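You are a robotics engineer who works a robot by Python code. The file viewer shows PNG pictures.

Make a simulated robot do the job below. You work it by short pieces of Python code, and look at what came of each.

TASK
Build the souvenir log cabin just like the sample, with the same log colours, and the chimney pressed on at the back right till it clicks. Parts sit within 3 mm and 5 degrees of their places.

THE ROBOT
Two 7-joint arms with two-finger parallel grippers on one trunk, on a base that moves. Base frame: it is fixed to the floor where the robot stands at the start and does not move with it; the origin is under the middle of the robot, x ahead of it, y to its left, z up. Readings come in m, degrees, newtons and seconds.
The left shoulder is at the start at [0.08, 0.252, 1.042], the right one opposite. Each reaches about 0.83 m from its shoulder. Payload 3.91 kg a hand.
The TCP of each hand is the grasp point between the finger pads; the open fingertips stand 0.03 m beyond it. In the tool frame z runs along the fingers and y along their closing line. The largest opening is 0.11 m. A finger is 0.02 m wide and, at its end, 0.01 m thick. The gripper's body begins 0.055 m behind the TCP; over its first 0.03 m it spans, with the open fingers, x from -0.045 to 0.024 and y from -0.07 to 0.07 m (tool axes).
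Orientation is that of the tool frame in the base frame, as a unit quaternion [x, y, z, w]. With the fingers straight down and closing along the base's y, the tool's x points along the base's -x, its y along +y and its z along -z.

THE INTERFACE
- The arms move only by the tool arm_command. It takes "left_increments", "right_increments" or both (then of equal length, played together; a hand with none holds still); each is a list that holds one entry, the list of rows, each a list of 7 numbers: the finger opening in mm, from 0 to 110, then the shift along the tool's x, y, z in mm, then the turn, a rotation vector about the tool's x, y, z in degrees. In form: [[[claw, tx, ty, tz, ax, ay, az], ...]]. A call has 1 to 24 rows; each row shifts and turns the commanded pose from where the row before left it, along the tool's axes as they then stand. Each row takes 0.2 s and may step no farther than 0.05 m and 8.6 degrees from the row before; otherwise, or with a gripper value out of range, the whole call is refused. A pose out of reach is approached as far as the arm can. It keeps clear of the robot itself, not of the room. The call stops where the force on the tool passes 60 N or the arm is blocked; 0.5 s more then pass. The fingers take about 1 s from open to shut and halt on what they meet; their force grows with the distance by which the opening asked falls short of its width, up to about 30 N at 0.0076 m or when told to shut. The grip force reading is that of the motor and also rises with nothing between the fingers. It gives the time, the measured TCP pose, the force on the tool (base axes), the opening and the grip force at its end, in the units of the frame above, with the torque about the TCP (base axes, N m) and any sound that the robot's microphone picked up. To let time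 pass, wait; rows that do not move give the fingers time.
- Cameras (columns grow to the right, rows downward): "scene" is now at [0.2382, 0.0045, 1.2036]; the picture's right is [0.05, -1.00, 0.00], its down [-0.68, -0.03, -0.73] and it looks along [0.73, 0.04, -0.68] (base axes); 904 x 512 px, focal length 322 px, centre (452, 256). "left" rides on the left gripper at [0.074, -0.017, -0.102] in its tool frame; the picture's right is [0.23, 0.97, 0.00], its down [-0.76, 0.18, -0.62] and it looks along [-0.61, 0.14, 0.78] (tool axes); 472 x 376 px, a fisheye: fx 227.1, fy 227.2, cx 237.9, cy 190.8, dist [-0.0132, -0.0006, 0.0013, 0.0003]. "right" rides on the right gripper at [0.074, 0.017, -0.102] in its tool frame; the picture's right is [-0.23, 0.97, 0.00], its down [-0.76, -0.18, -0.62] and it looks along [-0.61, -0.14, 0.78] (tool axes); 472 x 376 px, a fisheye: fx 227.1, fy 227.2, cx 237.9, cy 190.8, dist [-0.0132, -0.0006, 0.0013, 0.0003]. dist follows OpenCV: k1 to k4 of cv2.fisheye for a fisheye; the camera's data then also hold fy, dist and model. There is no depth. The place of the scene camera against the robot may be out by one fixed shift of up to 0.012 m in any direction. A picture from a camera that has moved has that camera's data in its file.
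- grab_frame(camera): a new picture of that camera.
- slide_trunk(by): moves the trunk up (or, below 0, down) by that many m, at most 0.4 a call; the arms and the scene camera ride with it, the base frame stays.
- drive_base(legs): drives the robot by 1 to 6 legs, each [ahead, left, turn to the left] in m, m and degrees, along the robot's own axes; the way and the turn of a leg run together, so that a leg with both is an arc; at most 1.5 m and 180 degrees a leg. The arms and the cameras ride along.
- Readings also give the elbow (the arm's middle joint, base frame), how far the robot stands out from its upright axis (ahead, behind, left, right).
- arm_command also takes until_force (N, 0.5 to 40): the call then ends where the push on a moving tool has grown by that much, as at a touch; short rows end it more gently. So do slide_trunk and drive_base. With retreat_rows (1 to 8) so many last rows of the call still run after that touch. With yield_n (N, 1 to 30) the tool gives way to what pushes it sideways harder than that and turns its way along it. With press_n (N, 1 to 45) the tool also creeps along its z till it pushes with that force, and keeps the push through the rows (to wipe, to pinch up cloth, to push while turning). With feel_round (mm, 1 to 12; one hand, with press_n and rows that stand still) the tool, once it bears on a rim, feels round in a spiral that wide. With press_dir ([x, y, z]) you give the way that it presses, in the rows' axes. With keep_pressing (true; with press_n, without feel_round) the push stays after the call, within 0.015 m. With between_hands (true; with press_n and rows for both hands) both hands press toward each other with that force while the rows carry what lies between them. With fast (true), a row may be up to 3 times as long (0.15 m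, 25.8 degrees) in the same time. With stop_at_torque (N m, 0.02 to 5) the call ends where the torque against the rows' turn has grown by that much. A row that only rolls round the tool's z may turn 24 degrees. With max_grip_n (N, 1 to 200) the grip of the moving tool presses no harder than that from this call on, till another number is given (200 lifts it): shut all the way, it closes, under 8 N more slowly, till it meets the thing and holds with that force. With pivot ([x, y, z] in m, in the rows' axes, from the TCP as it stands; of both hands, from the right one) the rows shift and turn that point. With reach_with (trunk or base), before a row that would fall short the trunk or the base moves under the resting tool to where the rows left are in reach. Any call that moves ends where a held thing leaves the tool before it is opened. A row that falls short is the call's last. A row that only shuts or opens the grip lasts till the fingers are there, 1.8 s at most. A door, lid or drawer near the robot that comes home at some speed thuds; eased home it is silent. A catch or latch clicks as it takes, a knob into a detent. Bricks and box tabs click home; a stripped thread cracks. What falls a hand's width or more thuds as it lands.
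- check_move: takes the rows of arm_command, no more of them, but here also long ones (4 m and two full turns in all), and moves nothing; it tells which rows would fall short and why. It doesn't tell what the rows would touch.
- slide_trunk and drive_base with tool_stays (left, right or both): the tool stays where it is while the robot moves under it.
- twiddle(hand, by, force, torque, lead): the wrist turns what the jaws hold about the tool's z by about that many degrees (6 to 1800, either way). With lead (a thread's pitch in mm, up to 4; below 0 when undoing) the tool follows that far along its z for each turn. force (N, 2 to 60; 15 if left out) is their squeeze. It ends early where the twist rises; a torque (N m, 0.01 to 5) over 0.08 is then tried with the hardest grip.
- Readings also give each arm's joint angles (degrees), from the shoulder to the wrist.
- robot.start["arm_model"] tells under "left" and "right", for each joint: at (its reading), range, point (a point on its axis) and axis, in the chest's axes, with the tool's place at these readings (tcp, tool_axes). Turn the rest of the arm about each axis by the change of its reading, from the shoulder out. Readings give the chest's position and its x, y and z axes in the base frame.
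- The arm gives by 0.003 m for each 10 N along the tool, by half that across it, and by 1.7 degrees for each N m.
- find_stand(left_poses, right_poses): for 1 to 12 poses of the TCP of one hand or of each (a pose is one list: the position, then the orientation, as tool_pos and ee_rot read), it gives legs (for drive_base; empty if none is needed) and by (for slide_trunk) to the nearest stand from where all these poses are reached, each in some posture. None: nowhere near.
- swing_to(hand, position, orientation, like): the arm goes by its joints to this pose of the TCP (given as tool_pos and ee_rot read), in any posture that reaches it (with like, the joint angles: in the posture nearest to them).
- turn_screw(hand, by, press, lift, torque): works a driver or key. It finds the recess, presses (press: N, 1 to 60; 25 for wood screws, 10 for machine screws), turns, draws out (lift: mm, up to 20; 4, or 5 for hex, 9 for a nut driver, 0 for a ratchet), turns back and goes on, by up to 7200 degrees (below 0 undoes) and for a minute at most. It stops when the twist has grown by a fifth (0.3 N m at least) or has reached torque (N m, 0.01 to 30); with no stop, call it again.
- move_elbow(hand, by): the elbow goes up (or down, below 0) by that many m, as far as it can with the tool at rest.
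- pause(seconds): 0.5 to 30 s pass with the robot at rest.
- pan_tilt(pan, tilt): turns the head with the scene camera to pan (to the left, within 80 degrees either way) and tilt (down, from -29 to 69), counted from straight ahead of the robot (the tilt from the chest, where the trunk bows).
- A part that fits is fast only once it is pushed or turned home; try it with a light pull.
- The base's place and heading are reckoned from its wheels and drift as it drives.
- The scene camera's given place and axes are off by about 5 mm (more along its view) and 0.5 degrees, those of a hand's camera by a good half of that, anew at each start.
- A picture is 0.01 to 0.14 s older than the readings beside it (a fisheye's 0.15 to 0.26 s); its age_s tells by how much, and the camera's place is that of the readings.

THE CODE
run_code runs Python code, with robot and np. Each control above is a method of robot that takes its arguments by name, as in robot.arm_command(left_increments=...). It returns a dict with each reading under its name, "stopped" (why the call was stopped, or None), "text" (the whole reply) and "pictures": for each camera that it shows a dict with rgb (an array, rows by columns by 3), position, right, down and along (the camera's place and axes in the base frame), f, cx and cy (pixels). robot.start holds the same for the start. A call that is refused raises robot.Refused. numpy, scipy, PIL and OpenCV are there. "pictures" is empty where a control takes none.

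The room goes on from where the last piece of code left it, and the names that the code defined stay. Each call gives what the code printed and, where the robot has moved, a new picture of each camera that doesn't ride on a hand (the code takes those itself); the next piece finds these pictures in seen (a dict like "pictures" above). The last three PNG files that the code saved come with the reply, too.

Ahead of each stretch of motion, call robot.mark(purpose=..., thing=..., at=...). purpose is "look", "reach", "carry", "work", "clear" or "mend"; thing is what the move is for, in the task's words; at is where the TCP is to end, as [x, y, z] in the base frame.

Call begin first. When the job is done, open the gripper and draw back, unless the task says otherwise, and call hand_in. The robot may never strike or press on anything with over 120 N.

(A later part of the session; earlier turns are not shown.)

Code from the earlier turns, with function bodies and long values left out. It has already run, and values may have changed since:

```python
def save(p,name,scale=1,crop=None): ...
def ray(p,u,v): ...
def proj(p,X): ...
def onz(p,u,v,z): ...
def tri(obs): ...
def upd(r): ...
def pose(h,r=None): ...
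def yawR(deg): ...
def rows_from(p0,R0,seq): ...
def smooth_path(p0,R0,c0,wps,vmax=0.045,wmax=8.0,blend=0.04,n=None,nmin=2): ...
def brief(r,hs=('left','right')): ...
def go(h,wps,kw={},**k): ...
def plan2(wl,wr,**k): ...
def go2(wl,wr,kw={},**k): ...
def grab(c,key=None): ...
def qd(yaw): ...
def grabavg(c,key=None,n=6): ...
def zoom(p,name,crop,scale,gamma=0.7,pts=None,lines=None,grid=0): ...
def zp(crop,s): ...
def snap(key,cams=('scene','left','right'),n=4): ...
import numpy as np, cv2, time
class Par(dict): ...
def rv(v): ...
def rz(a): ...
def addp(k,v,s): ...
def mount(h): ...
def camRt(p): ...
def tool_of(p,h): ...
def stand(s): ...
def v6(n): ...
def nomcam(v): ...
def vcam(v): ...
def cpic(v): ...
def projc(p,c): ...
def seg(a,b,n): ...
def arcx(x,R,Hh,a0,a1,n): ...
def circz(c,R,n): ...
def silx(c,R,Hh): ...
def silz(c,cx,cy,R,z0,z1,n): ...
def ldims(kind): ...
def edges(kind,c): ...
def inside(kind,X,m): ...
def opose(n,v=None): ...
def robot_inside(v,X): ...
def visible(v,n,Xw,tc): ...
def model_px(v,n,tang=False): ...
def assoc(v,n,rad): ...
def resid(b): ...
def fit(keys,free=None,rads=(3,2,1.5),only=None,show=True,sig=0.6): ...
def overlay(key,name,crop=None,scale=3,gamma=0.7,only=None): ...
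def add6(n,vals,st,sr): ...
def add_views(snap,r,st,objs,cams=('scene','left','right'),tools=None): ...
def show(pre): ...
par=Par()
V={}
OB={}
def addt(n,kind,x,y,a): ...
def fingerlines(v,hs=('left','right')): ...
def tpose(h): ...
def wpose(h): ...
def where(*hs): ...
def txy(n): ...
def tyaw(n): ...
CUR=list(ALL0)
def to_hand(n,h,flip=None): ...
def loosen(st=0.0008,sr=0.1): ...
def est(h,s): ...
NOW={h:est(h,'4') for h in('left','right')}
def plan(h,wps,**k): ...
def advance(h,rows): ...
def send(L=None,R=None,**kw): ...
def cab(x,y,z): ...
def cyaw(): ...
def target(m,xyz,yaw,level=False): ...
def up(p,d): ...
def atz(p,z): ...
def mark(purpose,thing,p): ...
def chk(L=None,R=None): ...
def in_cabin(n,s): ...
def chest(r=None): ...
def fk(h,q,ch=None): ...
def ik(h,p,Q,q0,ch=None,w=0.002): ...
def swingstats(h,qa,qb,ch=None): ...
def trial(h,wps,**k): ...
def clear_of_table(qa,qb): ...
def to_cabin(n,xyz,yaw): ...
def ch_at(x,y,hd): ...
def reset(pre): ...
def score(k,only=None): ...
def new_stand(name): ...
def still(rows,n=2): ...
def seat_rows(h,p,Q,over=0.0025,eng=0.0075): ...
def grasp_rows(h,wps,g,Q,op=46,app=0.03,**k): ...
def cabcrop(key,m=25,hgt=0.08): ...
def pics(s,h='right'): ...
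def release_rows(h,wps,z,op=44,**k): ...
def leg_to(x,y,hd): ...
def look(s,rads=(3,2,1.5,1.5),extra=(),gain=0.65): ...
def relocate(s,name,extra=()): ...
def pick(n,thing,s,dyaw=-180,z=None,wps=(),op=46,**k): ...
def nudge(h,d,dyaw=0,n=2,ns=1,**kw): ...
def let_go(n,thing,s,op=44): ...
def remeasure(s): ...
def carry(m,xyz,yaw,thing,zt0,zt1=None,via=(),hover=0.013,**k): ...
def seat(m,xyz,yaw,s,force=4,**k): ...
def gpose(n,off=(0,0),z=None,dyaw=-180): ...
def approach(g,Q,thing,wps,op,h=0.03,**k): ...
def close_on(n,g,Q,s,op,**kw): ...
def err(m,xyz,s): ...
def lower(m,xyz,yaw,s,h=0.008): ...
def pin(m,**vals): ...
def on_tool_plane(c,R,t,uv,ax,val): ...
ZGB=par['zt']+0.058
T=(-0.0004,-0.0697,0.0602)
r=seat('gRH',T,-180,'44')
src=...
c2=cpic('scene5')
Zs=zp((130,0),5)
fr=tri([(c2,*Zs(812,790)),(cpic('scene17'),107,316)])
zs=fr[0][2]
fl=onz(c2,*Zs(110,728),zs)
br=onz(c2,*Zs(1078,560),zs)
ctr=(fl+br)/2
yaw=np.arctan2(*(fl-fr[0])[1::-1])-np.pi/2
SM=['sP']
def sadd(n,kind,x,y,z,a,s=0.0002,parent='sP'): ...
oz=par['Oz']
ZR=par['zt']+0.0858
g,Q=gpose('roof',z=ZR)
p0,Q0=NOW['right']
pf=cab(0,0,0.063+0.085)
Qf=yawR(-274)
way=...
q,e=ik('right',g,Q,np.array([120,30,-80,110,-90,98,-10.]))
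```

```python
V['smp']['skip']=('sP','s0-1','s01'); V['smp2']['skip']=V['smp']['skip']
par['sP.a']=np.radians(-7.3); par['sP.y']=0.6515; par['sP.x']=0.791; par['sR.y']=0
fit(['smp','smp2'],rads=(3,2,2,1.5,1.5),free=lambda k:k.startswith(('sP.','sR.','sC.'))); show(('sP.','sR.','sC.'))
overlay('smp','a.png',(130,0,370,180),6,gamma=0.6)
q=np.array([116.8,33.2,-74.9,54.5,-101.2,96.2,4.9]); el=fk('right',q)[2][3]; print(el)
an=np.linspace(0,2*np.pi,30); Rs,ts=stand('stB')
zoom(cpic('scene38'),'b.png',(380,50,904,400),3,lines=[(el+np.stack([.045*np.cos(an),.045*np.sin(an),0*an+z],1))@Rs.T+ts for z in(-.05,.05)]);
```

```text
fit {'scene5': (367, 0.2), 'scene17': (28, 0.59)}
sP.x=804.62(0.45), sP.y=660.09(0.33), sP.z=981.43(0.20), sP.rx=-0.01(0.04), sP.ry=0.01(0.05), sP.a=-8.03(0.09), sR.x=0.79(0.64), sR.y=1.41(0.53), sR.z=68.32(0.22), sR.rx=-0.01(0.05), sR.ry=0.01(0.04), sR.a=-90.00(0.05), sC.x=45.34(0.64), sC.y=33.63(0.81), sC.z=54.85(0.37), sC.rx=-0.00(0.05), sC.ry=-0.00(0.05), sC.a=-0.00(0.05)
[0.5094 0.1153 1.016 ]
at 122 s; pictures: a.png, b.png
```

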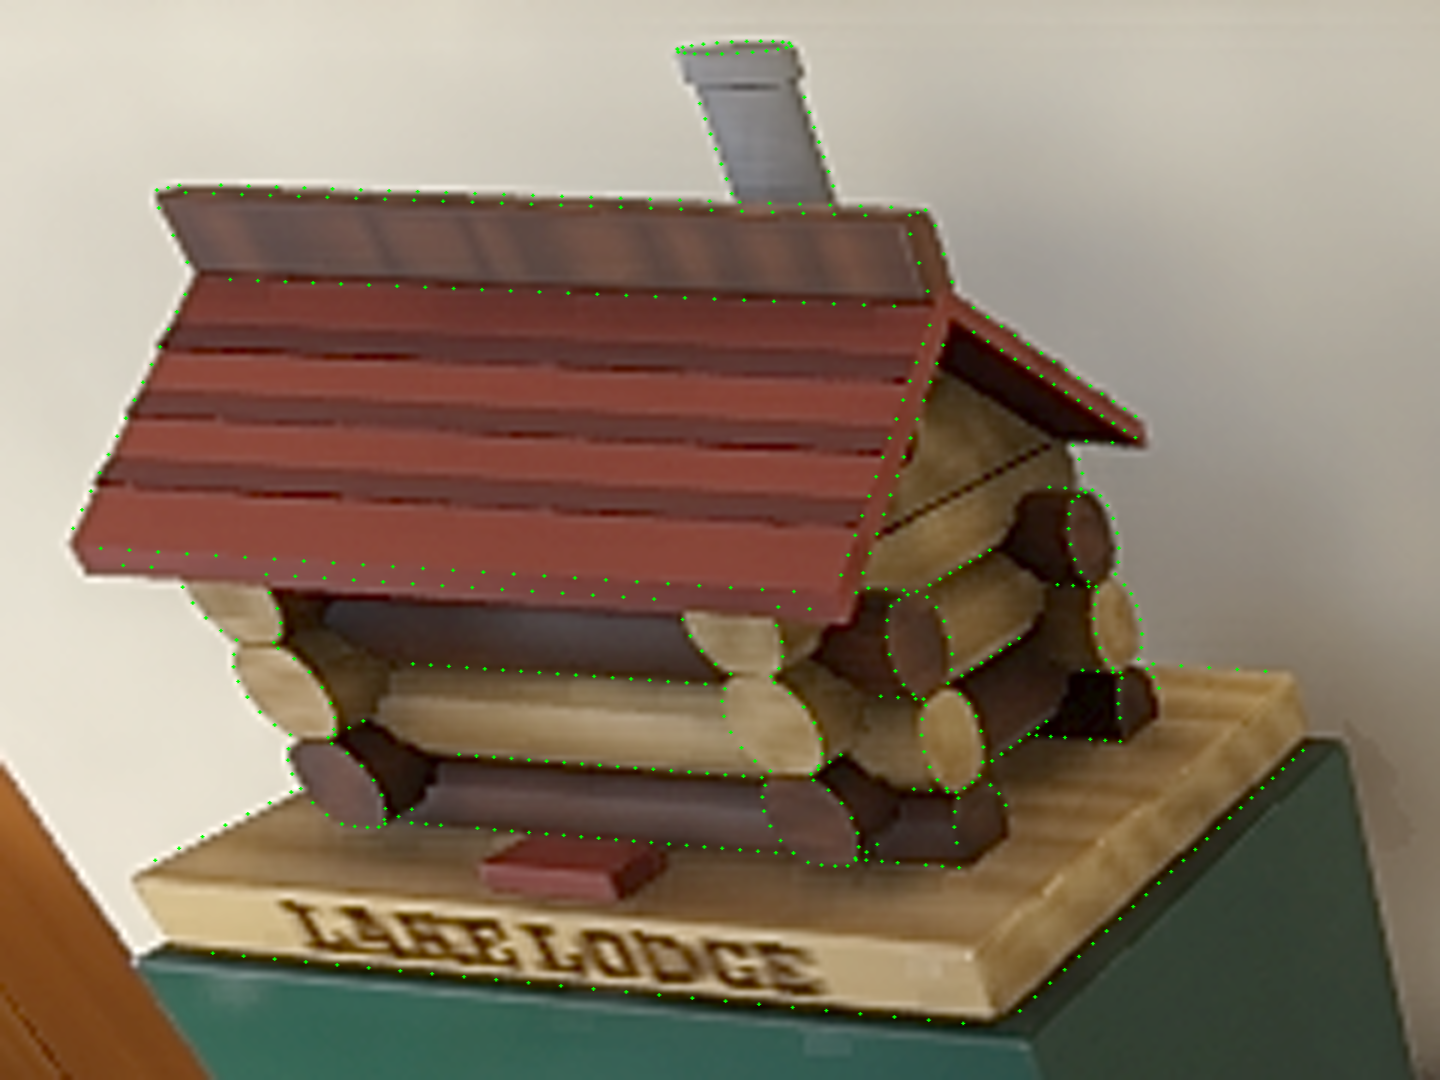

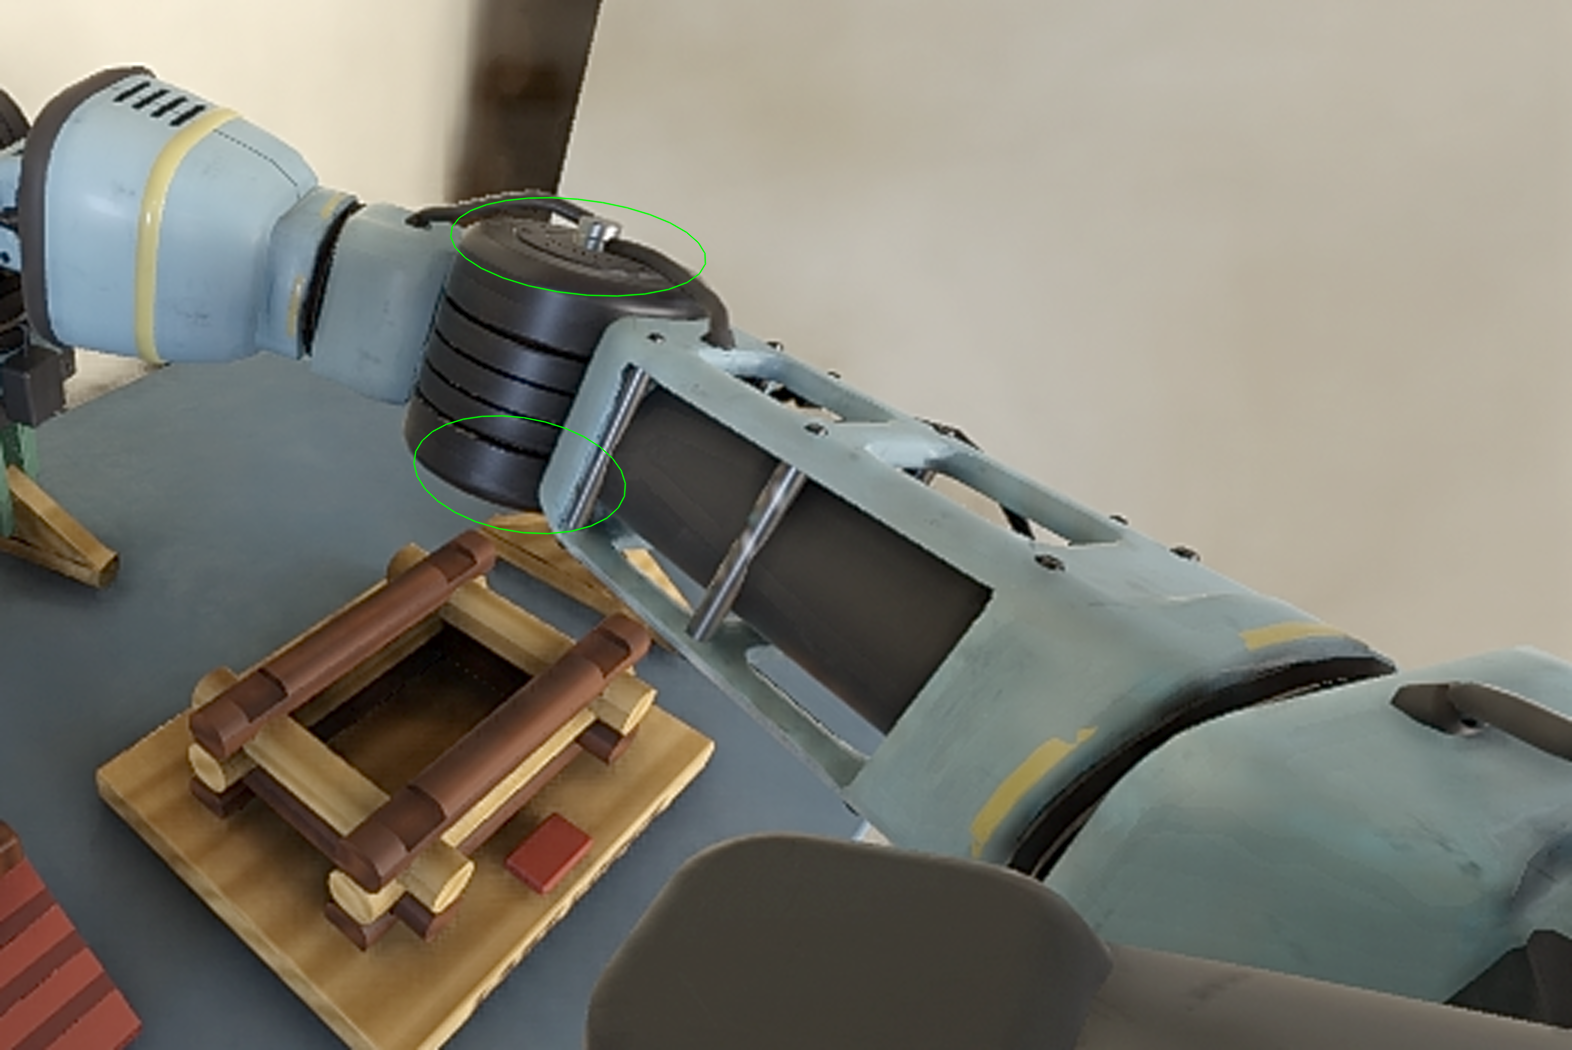

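```python
let_go('gR','gable','44',op=38); p0,Q0=NOW['right']
r=approach(g,Q,'roof',[(atz(p0,0.998),Q0,38),(atz(g,0.985),Q,32)],32,h=0.035)
look('45',extra=('roof.',)); remeasure(['45']); print(score('right45'))
overlay('right45','a.png',(20,0,452,260),4);
```

```text
t 123.0 stopped None
  right [0.4988 0.0981 0.9327] ypr [176.    0.1  -0.1] F [0.2, -0.1, 1.0] M [0.01, 0.0, 0.0] w 0.0384 gf 0.0 q [119.0, 90.0, -69.8, 126.3, -80.5, 102.5, 41.0] elb [0.2447, -0.0585, 1.0508]
  | right joints allow a turn about the tool's z of: [130.0, -210.0]
  | stops so far: 1
  tcp right [494.1  95.6 932.9] [175.72   0.1   -0.12]
  off aim right [-0.2 -1.2 -0.9] [ 0.01 -0.04 -0.17]
check 19 every row is in reach
t 126.9 stopped None
  right [0.5851 0.4561 0.9174] ypr [-91.6  -0.2   0. ] F [-0.8, 0.7, 0.0] M [0.02, -0.03, -0.02] w 0.0323 gf 0.0 q [128.8, 25.7, -84.9, 109.7, -82.7, 95.5, -4.0] elb [0.5263, 0.1569, 1.0744]
  | right joints allow a turn about the tool's z of: [180.0, -160.0]
  | stops so far: 1
  tcp right [581.5 452.6 916.4] [-91.93  -0.07  -0.1 ]
  off aim right [-1.7 -0.2 -2.2] [-0.07  0.1  -0.05]
fit {'scene45': (553, 0.18), 'right45': (108, 0.36)}
  seen right [582.6 453.4 916.9] [-91.92  -0.03  -0.04] vs aim [-0.7  0.4 -1.5] [-0.03  0.04 -0.03]
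roof.x=582.84(0.17), roof.y=452.66(0.16), roof.a=88.08(0.07)
   dsBC. [ -0.3 -70.   11.9] [ 0.   0.2 -0.5]
   dsAC. [-0.2 70.2 12.1] [0.  0.1 0.1]
   llFC. [-45.1   0.   23.9] [ 0.   0.2 89.9]
   llBC. [44.9 -0.  24.1] [-0.1 -0.1 90. ]
   lsBC. [ -0.4 -70.   35.9] [-0.   0.1 -0.3]
   lsAC. [-0.6 70.4 36. ] [-0.   0.1 -0. ]
   dl1C. [-45.2   0.4  48.3] [-0.1  0.  90.2]
   dl2C. [44.3  0.5 48.4] [-0.  -0.  90.2]
   gLC. [-0.6 70.4 60.4] [-0.2 -0.1  0.1]
   gRC. [  0.1 -69.3  59.8] [ 0.1 -0.1 -0.4]
{'roof': (144, 0.42)}
at 127 s; pictures: scene, a.png
```

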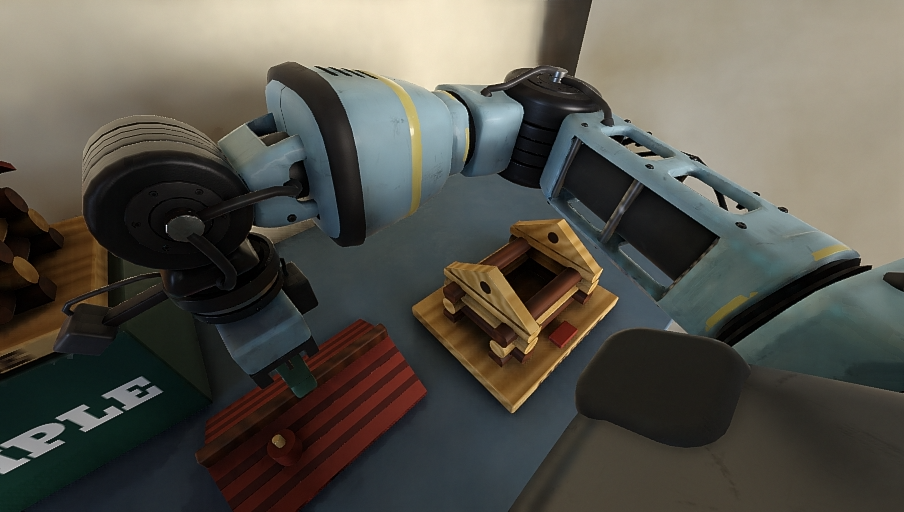

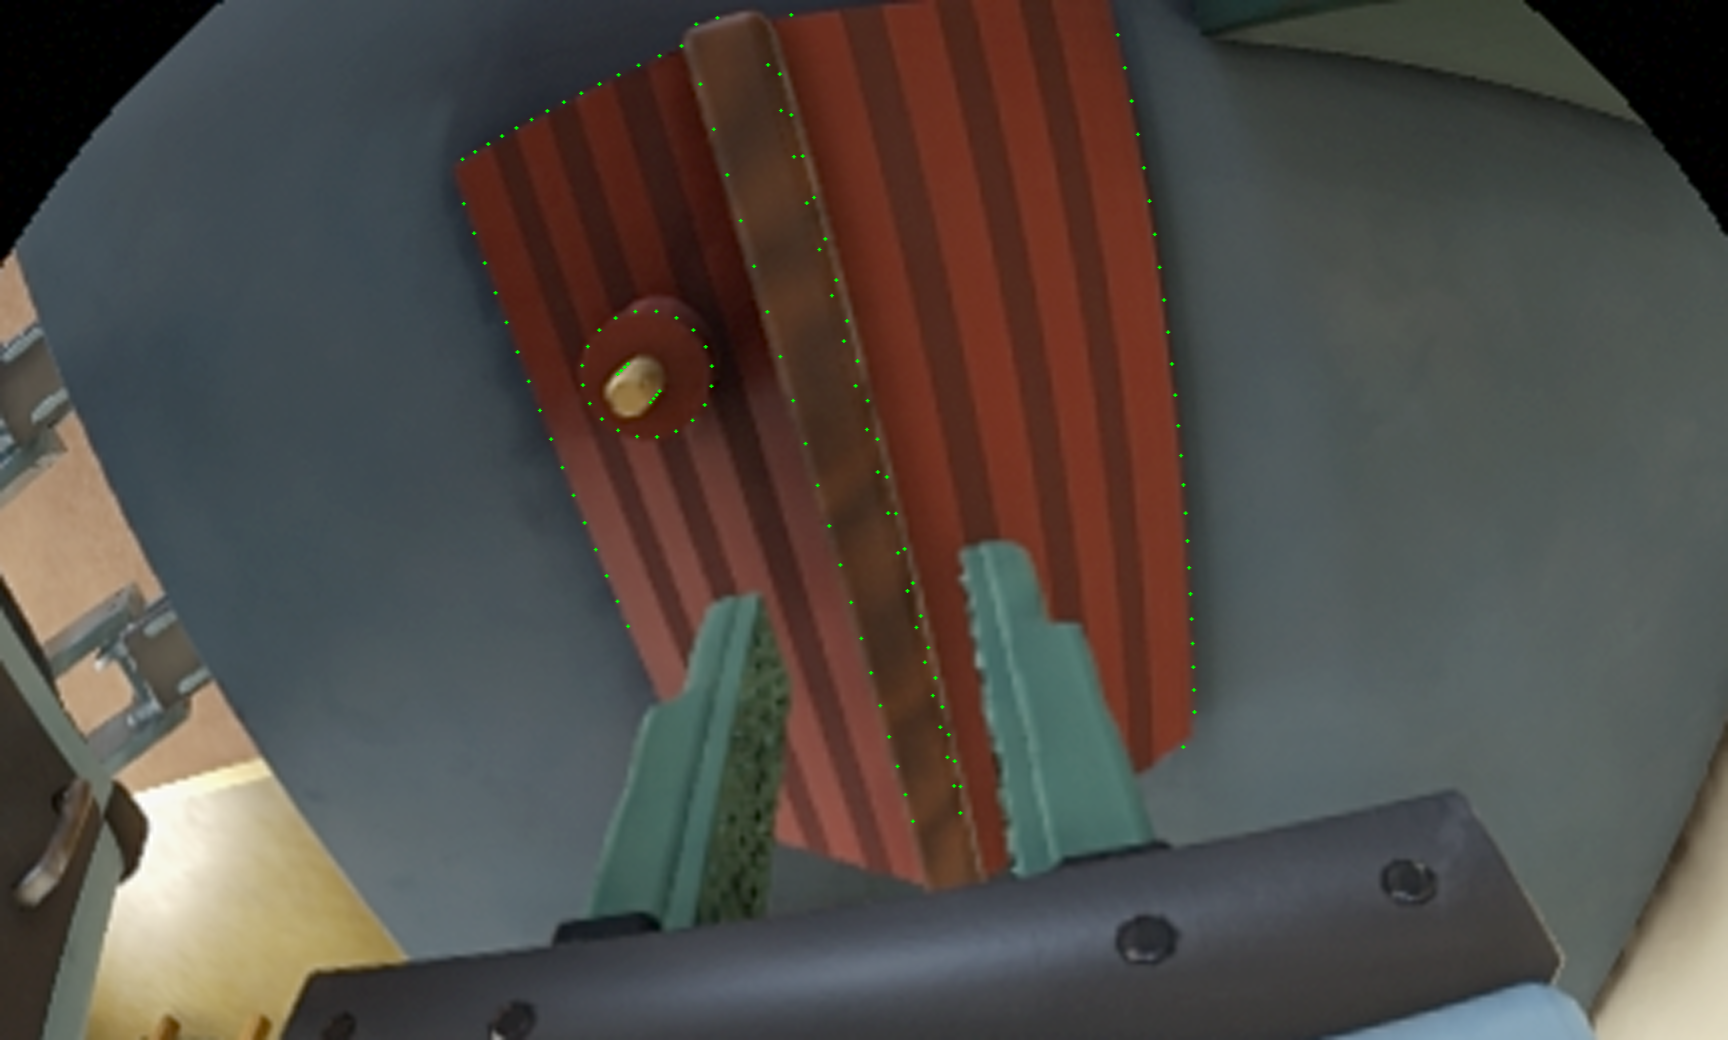

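```python
g,Q=gpose('roof',z=ZR)
r=close_on('roof',g,Q,'46',30)
RD=('RL','RW','RA','RB','Rt','Rrt','Rrh','Rrl','Kx','Ky','Kz','KR','Kr')
par['Rrt']=0.006; par['RW']=0.078
fit(['scene5','scene17','scene12','right39','right28','right26','right45','right46','scene45'],rads=(2,1.5,1.5),only=['roof','roofH'],free=lambda k:k in RD or k.startswith(('roof.','roofH.','v_right45.')))
show(lambda k:k in RD or k.startswith(('roof.','roofH.')))
overlay('right46','c.png',(20,0,452,260),4);
```

```text
t 128.7 stopped None
  right [0.5864 0.4554 0.8831] ypr [-91.6  -0.2  -0.1] F [-0.2, -0.5, 0.8] M [-0.01, -0.02, 0.03] w 0.0135 gf 29.9 q [126.3, 26.2, -88.2, 110.8, -86.3, 92.2, -4.0] elb [0.5256, 0.1537, 1.0602]
  | right joints allow a turn about the tool's z of: [190.0, -160.0]
  | stops so far: 1
  tcp right [582.2 452.3 882.2] [-91.9   -0.17  -0.26]
  off aim right [-0.2 -0.4 -1.4] [-0.16  0.27  0.02]
roofH [ 0.5999  0.9819 84.6476]
fit {'scene46': (539, 0.1), 'right46': (95, 0.23)}
  seen right [583.  452.9 882.5] [-91.89  -0.14  -0.23] vs aim [ 0.1  0.2 -0.9] [-0.13  0.24  0.02]
roofH.x=0.17(0.13), roofH.y=0.33(0.08), roofH.z=85.56(0.20), roofH.rx=-0.22(0.09), roofH.ry=-0.28(0.11), roofH.a=-0.00(0.08)
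{'roofH': (109, 0.25)}
fit {'scene5': (192, 0.14), 'scene17': (183, 0.1), 'scene12': (157, 0.16), 'right39': (199, 0.19), 'right28': (119, 0.19), 'right26': (56, 0.52), 'right45': (115, 0.37), 'right46': (94, 0.12), 'scene45': (99, 0.13)}
RL=105.22(0.05), RW=77.07(0.06), RA=54.98(0.15), RB=7.26(0.10), Rt=5.95(0.16), Rrt=5.59(0.05), Rrh=70.19(0.10), Rrl=104.23(0.11), Kx=45.03(0.10), Ky=33.86(0.10), Kz=54.24(0.16), KR=12.93(0.07), Kr=4.12(0.07), roof.x=583.24(0.05), roof.y=452.88(0.05), roof.a=88.02(0.03), roofH.x=0.10(0.17), roofH.y=0.28(0.09), roofH.z=85.42(0.28), roofH.rx=-0.27(0.10), roofH.ry=0.02(0.18), roofH.a=-0.09(0.09)
at 129 s; pictures: scene, c.png
```

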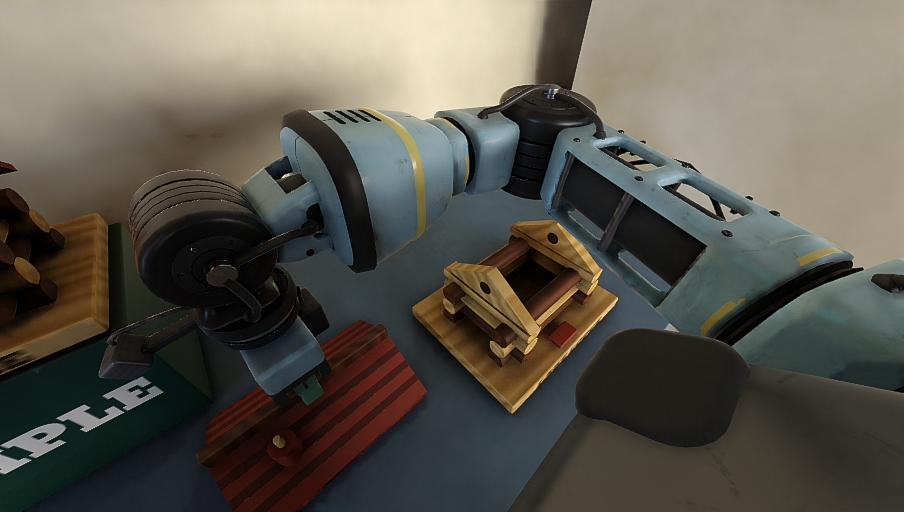

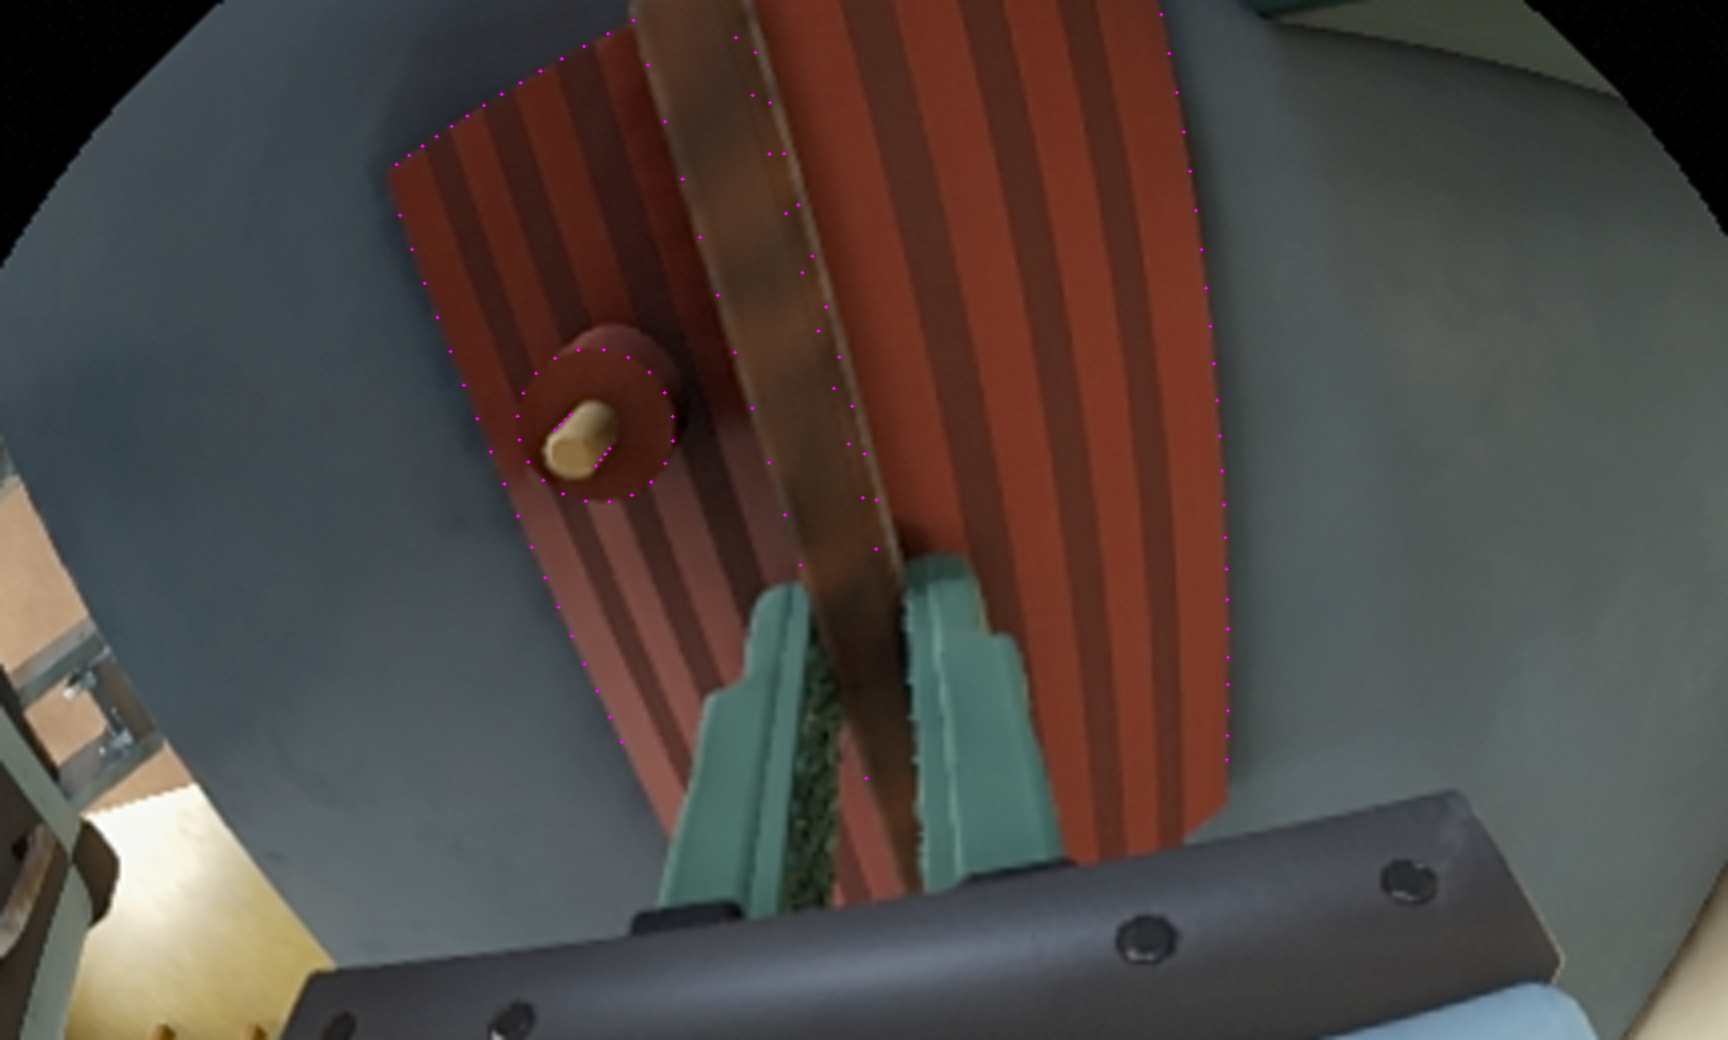

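```python
T=(-0.0002,0,0.0627); p,Q=target('roofH',T,-270); p0,Q0=NOW['right']; hv=0.018
seq=smooth_path(p0,Q0,0,[([0.575,0.441,0.965],Q0,0),([0.548,0.38,1.037],yawR(-183),0),(atz(p,1.04),Q,0),(up(p,hv+0.008),Q,0)],blend=0.03,wmax=13,vmax=0.045)
seq+=[(up(p,hv+0.003),Q,0),(up(p,hv),Q,0)]
dt,_=v6('roofH'); pts=np.array([[x,y,48.3*(1-abs(y)/77)] for x in np.linspace(-106,106,31) for y in np.linspace(-78,78,27)])/1000
hit=[];dmin=9
for i,(q,QQ,_) in enumerate(seq):
    X=q+QQ.apply(dt+pts*[1,-1,-1])
    for n in CUR:
        if OB[n]['on']=='cabin':
            R,t=opose(n)
            if inside(OB[n]['kind'],(X-t)@R,0.008).any(): hit.append((i,n))
    dmin=min(dmin,np.hypot(np.maximum(0.685-X[:,0],0),np.maximum(0.535-X[:,1],0)).min())
rows=rows_from(p0,Q0,seq); rows=still(rows,min(2,24-len(rows))); print(len(rows),hit,dmin,max(np.linalg.norm(w[4:]) for w in rows))
t=robot.check_move(right_increments=[rows])['text']; print(t)
if t.startswith('every') and not hit and dmin>0.015:
    mark('carry','roof',p); r=send(R=rows,fast=True); print(r['chest position'])
    look('47',gain=0.6); in_cabin('roofH','47'); print(score('right47'),score('scene47'))
    overlay('right47','a.png',(20,0,452,260),3); overlay('scene47','b.png',cabcrop('scene47',hgt=0.12),4)
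```

```text
23 [] 0.01960139733423592 12.37619205950185
every row is in reach
t 133.4 stopped None
  right [0.5047 0.1688 0.9923] ypr [86.4 -0.1 -0.1] F [-0.3, 0.5, -1.8] M [0.02, 0.02, -0.02] w 0.0134 gf 29.7 q [153.2, 77.9, -94.2, 127.2, -69.5, 105.6, 145.3] elb [0.3016, -0.0459, 1.09]
  | right joints allow a turn about the tool's z of: [20.0, -320.0]
  | stops so far: 1
  tcp right [502.2 165.4 991.9] [86.   -0.18 -0.06]
  off aim right [ 1.3 -0.3 -0.4] [ 0.17 -0.07  0.03]
[0.1998, 0.5279, 1.0533]
fit {'scene47': (411, 0.16), 'right47': (107, 0.19)}
  seen right [501.4 165.1 992. ] [86.01 -0.16 -0.03] vs aim [ 1.5 -0.9  0.1] [ 0.16 -0.04  0.05]
roofH.x=0.16(0.12), roofH.y=0.37(0.08), roofH.z=85.58(0.19), roofH.rx=-0.18(0.07), roofH.ry=0.00(0.10), roofH.a=-0.01(0.07)
   roofH in cabin [ 1.29 -0.58 80.64] [-89.87   0.16  -0.15]
{'roofH': (112, 0.19)} {'plate': (65, 0.34), 'sillF': (22, 0.27), 'sillB': (10, 0.21), 'dsBC': (17, 0.06), 'dsAC': (27, 0.11), 'llFC': (35, 0.17), 'llBC': (19, 0.15), 'lsBC': (17, 0.11), 'lsAC': (32, 0.08), 'dl1C': (25, 0.22), 'dl2C': (26, 0.09), 'gLC': (33, 0.16), 'gRC': (17, 0.49), 'roofH': (142, 0.21)}
at 133 s; pictures: scene, a.png, b.png
```

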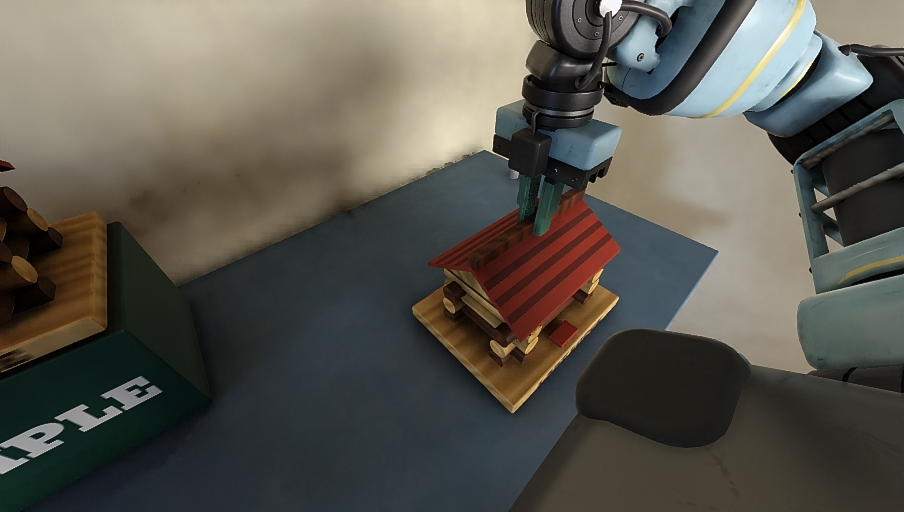

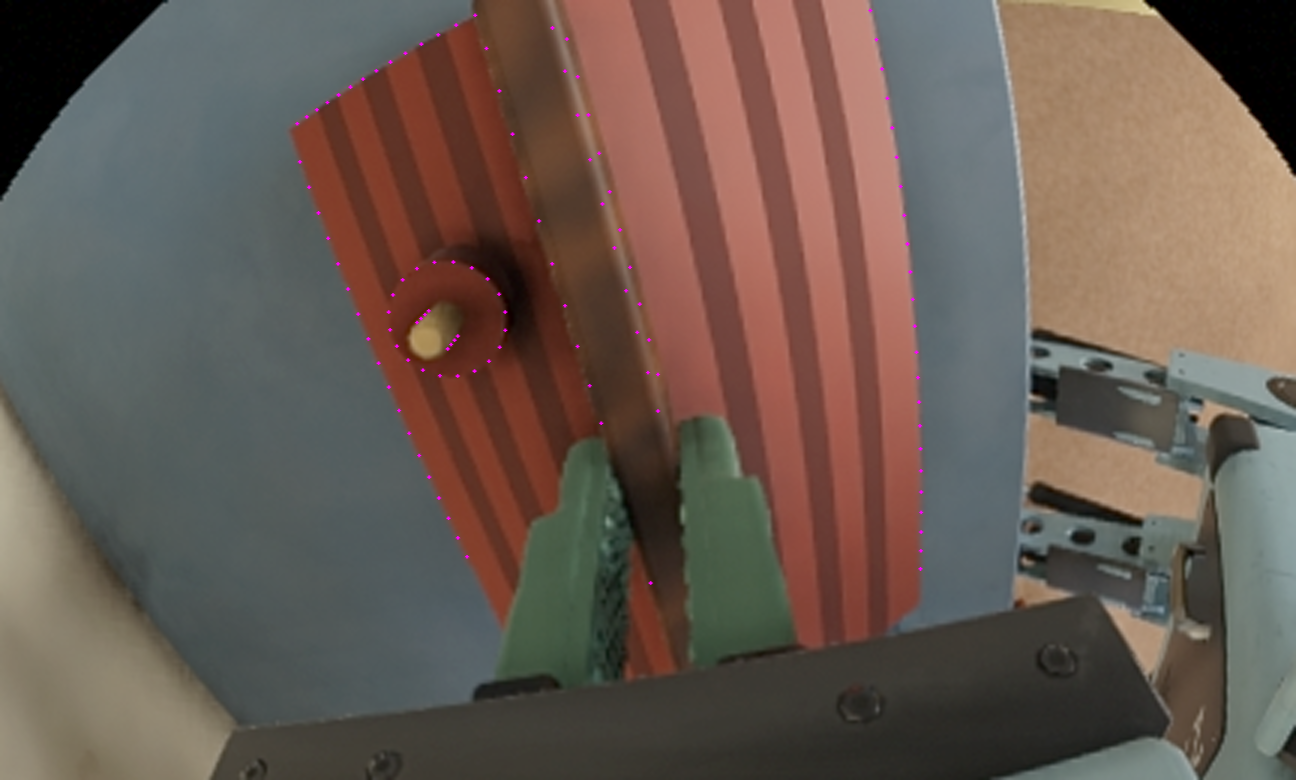

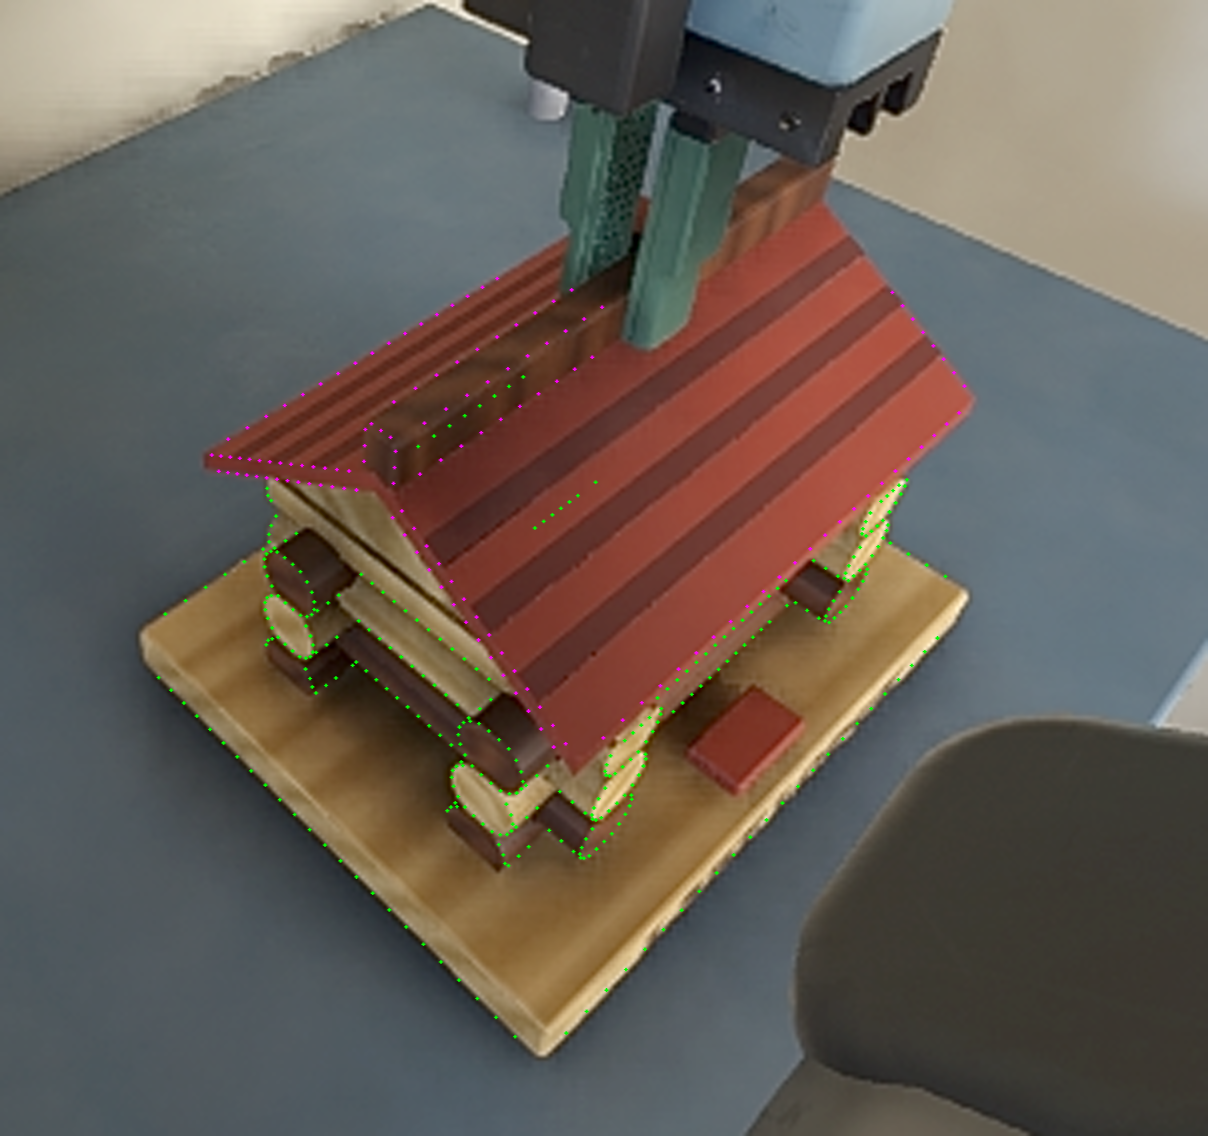

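```python
pin('roofH'); V['right47']['skip']=tuple(n for n in CUR if n!='roofH')
r=lower('roofH',T,-270,'48',h=0.009); e=err('roofH',T,'48'); print(e)
if not r['stopped'] and np.abs(e[:2]).max()<1.6: r=seat('roofH',T,-270,'49',eng=0.0065,over=0.003)
```

```text
t 134.4 stopped None
  right [0.5047 0.1677 0.9849] ypr [86.4 -0.1 -0.1] F [0.1, -0.3, -1.6] M [-0.01, 0.03, 0.02] w 0.0134 gf 29.7 q [152.2, 78.6, -94.6, 128.2, -70.5, 104.6, 145.3] elb [0.3011, -0.0466, 1.0829]
  | right joints allow a turn about the tool's z of: [20.0, -320.0]
  | stops so far: 1
  tcp right [499.6 165.9 981.4] [86.06 -0.01 -0.01]
  off aim right [-0.1 -0.6 -0.5] [ 0.01 -0.01  0.18]
fit {'scene48': (391, 0.18), 'right48': (105, 0.21)}
  seen right [499.8 165.5 982. ] [86.04 -0.01 -0.03] vs aim [-0.3 -0.5 -1. ] [ 0.   -0.04  0.16]
roofH.x=-0.02(0.11), roofH.y=0.35(0.05), roofH.z=85.13(0.18), roofH.rx=-0.15(0.07), roofH.ry=0.30(0.11), roofH.a=-0.03(0.04)
   roofH in cabin [-0.36 -0.33 71.19] [-89.86   0.31  -0.12]
[-0.1558 -0.3331  8.4861]
t 136.1 stopped stopped in row 5 (right hand): the force on the tool changed by as much as was asked; the commanded pose now lies on the row's line, as far along as the tool got
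  right [0.5046 0.1674 0.9749] ypr [86.4 -0.2 -0.1] F [0.2, -0.5, -0.2] M [0.01, 0.02, 0.02] w 0.0134 gf 30.0 q [150.9, 79.0, -94.8, 128.8, -71.7, 103.6, 145.1] elb [0.2949, -0.0485, 1.084]
  | right joints allow a turn about the tool's z of: [20.0, -320.0]
  | stops so far: 1
  | stopped in row 5 (right hand): the force on the tool changed by as much as was asked; the commanded pose now lies on the row's line, as far along as the tool got
  tcp right [499.2 166.1 973.8] [86.04 -0.16  0.01]
  off aim right [-0.3 -0.5  3.2] [ 0.16 -0.01  0.14]
fit {'scene49': (349, 0.17), 'right49': (103, 0.19)}
  seen right [499.5 166.1 974.3] [86.02 -0.17 -0.02] vs aim [-0.6  0.2  0.6] [ 0.17 -0.03  0.12]
roofH.x=-0.05(0.11), roofH.y=0.35(0.05), roofH.z=85.19(0.18), roofH.rx=-0.16(0.07), roofH.ry=0.26(0.10), roofH.a=-0.04(0.04)
   roofH in cabin [-0.76  0.46 63.4 ] [-89.89   0.43  -0.14]
at 136 s; pictures: scene, a.png, b.png
```

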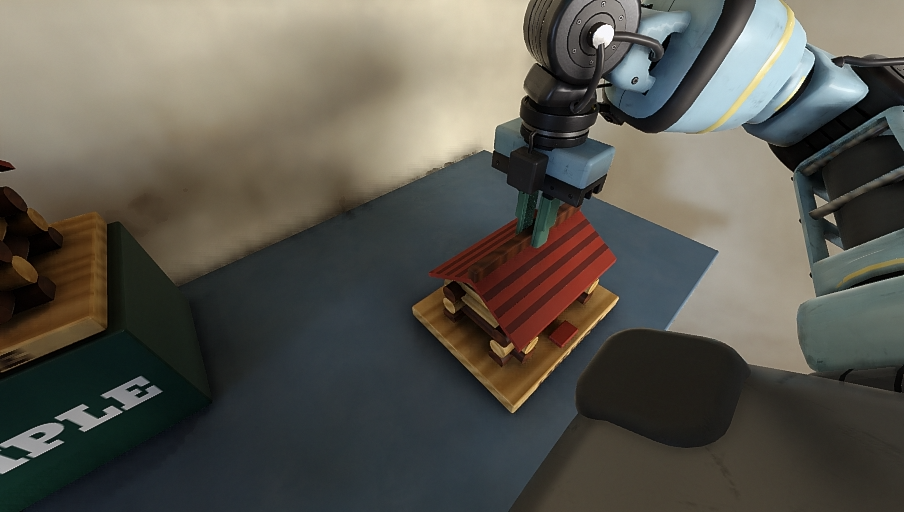

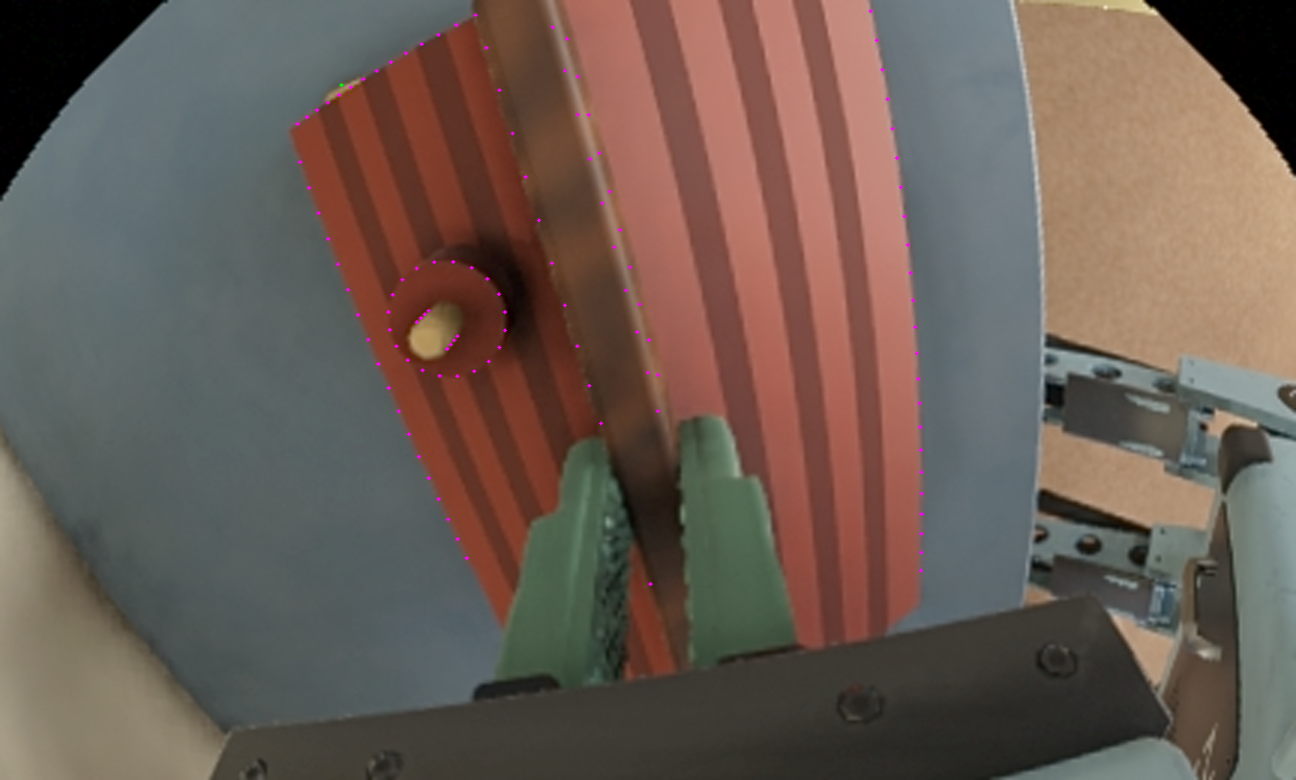

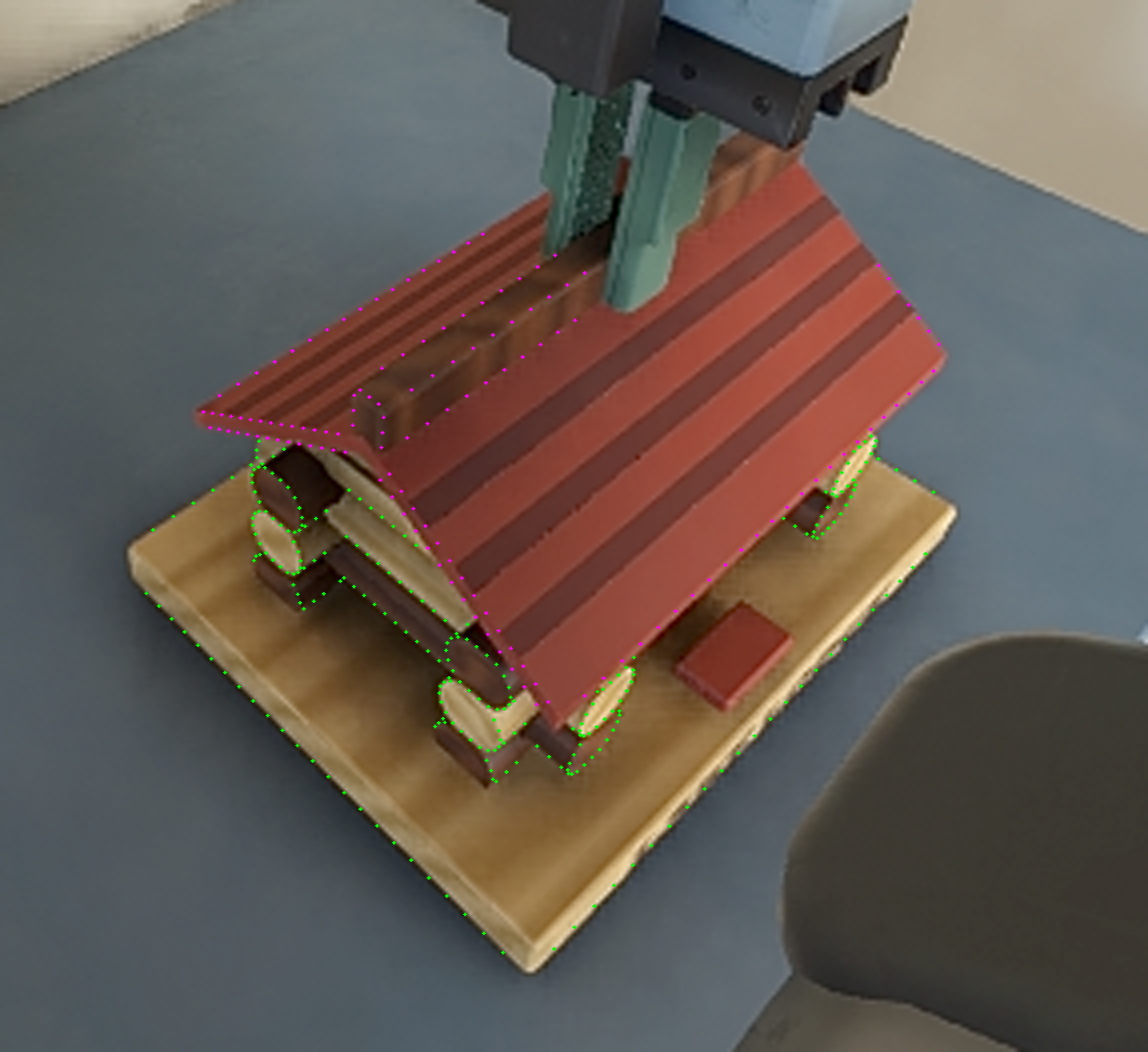

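```python
let_go('roof','roof','49',op=30); p0,Q0=NOW['right']
w=np.array([0.63,0.0,0.99])
b=plan('right',[(atz(p0,1.022),Q0,30),(w,yawR(-184),46)],blend=0.025)
assert chk(R=b); mark('clear','roof',w); r=send(R=b); assert not r['stopped']
mark('reach','chimney',txy('chim')+[0.8416])
r=upd(robot.drive_base(legs=[[0,-0.14,0]],tool_stays='right')); brief(r); print(r['robot x, y, heading'],r['stands out'],r['chest position'])
relocate('50','stC',('roofC.',)); print(score('right50'),score('scene50'))
overlay('right50','a.png',(0,0,472,280),3); overlay('scene50','b.png',(300,100,760,512),3);
```

```text
t 136.6 stopped None
  right [0.5046 0.1673 0.9749] ypr [85.8 -0.2 -0.2] F [0.4, 0.3, -0.1] M [-0.01, 0.0, 0.01] w 0.0304 gf 0.0 q [150.9, 79.1, -94.8, 128.8, -71.7, 103.6, 145.7] elb [0.2949, -0.0485, 1.084]
  | right joints allow a turn about the tool's z of: [20.0, -320.0]
  | stops so far: 1
  tcp right [499.5 166.2 973.3] [85.58 -0.1  -0.1 ]
  off aim right [ 0.2 -0.6 -0.6] [-0.01 -0.09 -0.39]
check 14 every row is in reach
t 140.0 stopped None
  right [0.6336 0.0023 0.9899] ypr [175.9  -0.1   0.1] F [-0.1, -0.7, 0.5] M [0.02, 0.01, -0.03] w 0.046 gf 0.0 q [142.7, 71.3, -91.5, 83.6, -85.7, 107.5, 16.7] elb [0.3414, -0.0298, 1.0872]
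  | right joints allow a turn about the tool's z of: [150.0, -180.0]
  | stops so far: 1
  tcp right [626.7   0.7 989.1] [175.61  -0.09   0.16]
  off aim right [-2.3 -0.2 -1.2] [-0.15  0.1  -0.39]
t 143.5 stopped None
  left [0.4839 0.7222 0.9691] ypr [-158.9    0.1    0.1] F [0.3, 0.2, 0.2] M [0.03, 0.02, 0.03] w 0.044 gf 0.1 q [-8.8, 101.6, 64.1, 134.1, -68.9, 98.8, 76.5] elb [0.2874, 0.9567, 1.1006]
  right [ 0.6342 -0.0003  0.9893] ypr [176.   -0.1   0.1] F [0.1, 0.2, 0.5] M [0.0, 0.0, -0.02] w 0.046 gf 0.1 q [144.2, 63.6, -93.6, 99.5, -78.3, 103.4, 40.8] elb [0.3781, -0.1538, 1.1021]
  | stops so far: 1
[0.1395, 0.3813, -0.3] [0.599, 0.315, 0.643, 0.605] [0.1993, 0.3845, 1.0526]
fit {'scene50': (319, 0.29)}
stC.x=-4.36(0.09), stC.y=-1.19(0.09), stC.z=-2.26(0.17), stC.rx=-0.02(0.04), stC.ry=0.05(0.04), stC.a=-0.27(0.03)
fit {'scene50': (324, 0.25), 'right50': (141, 0.33)}
roofC.x=1.59(0.16), roofC.y=-1.15(0.18), roofC.z=61.00(0.28), roofC.rx=0.10(0.12), roofC.ry=-0.83(0.13), roofC.a=-90.52(0.10), stC.x=-3.96(0.30), stC.y=-1.70(0.31), stC.z=-1.34(0.31), stC.rx=-0.03(0.04), stC.ry=0.03(0.04), stC.a=-0.25(0.05)
{'plate': (48, 0.29), 'sillB': (16, 0.18), 'dsAC': (18, 0.34), 'llBC': (18, 0.48), 'lsAC': (20, 0.22), 'gLC': (7, 0.57), 'roofC': (40, 0.93)} {'plate': (52, 0.08), 'sillB': (4, 0.16), 'chim': (45, 0.26), 'dsBC': (15, 0.18), 'dsAC': (16, 0.73), 'llBC': (11, 0.37), 'lsBC': (16, 0.28), 'lsAC': (16, 0.29), 'dl2C': (5, 0.55), 'gLC': (10, 0.34), 'gRC': (6, 0.27), 'roofC': (235, 0.3)}
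at 144 s; pictures: scene, a.png, b.png
```

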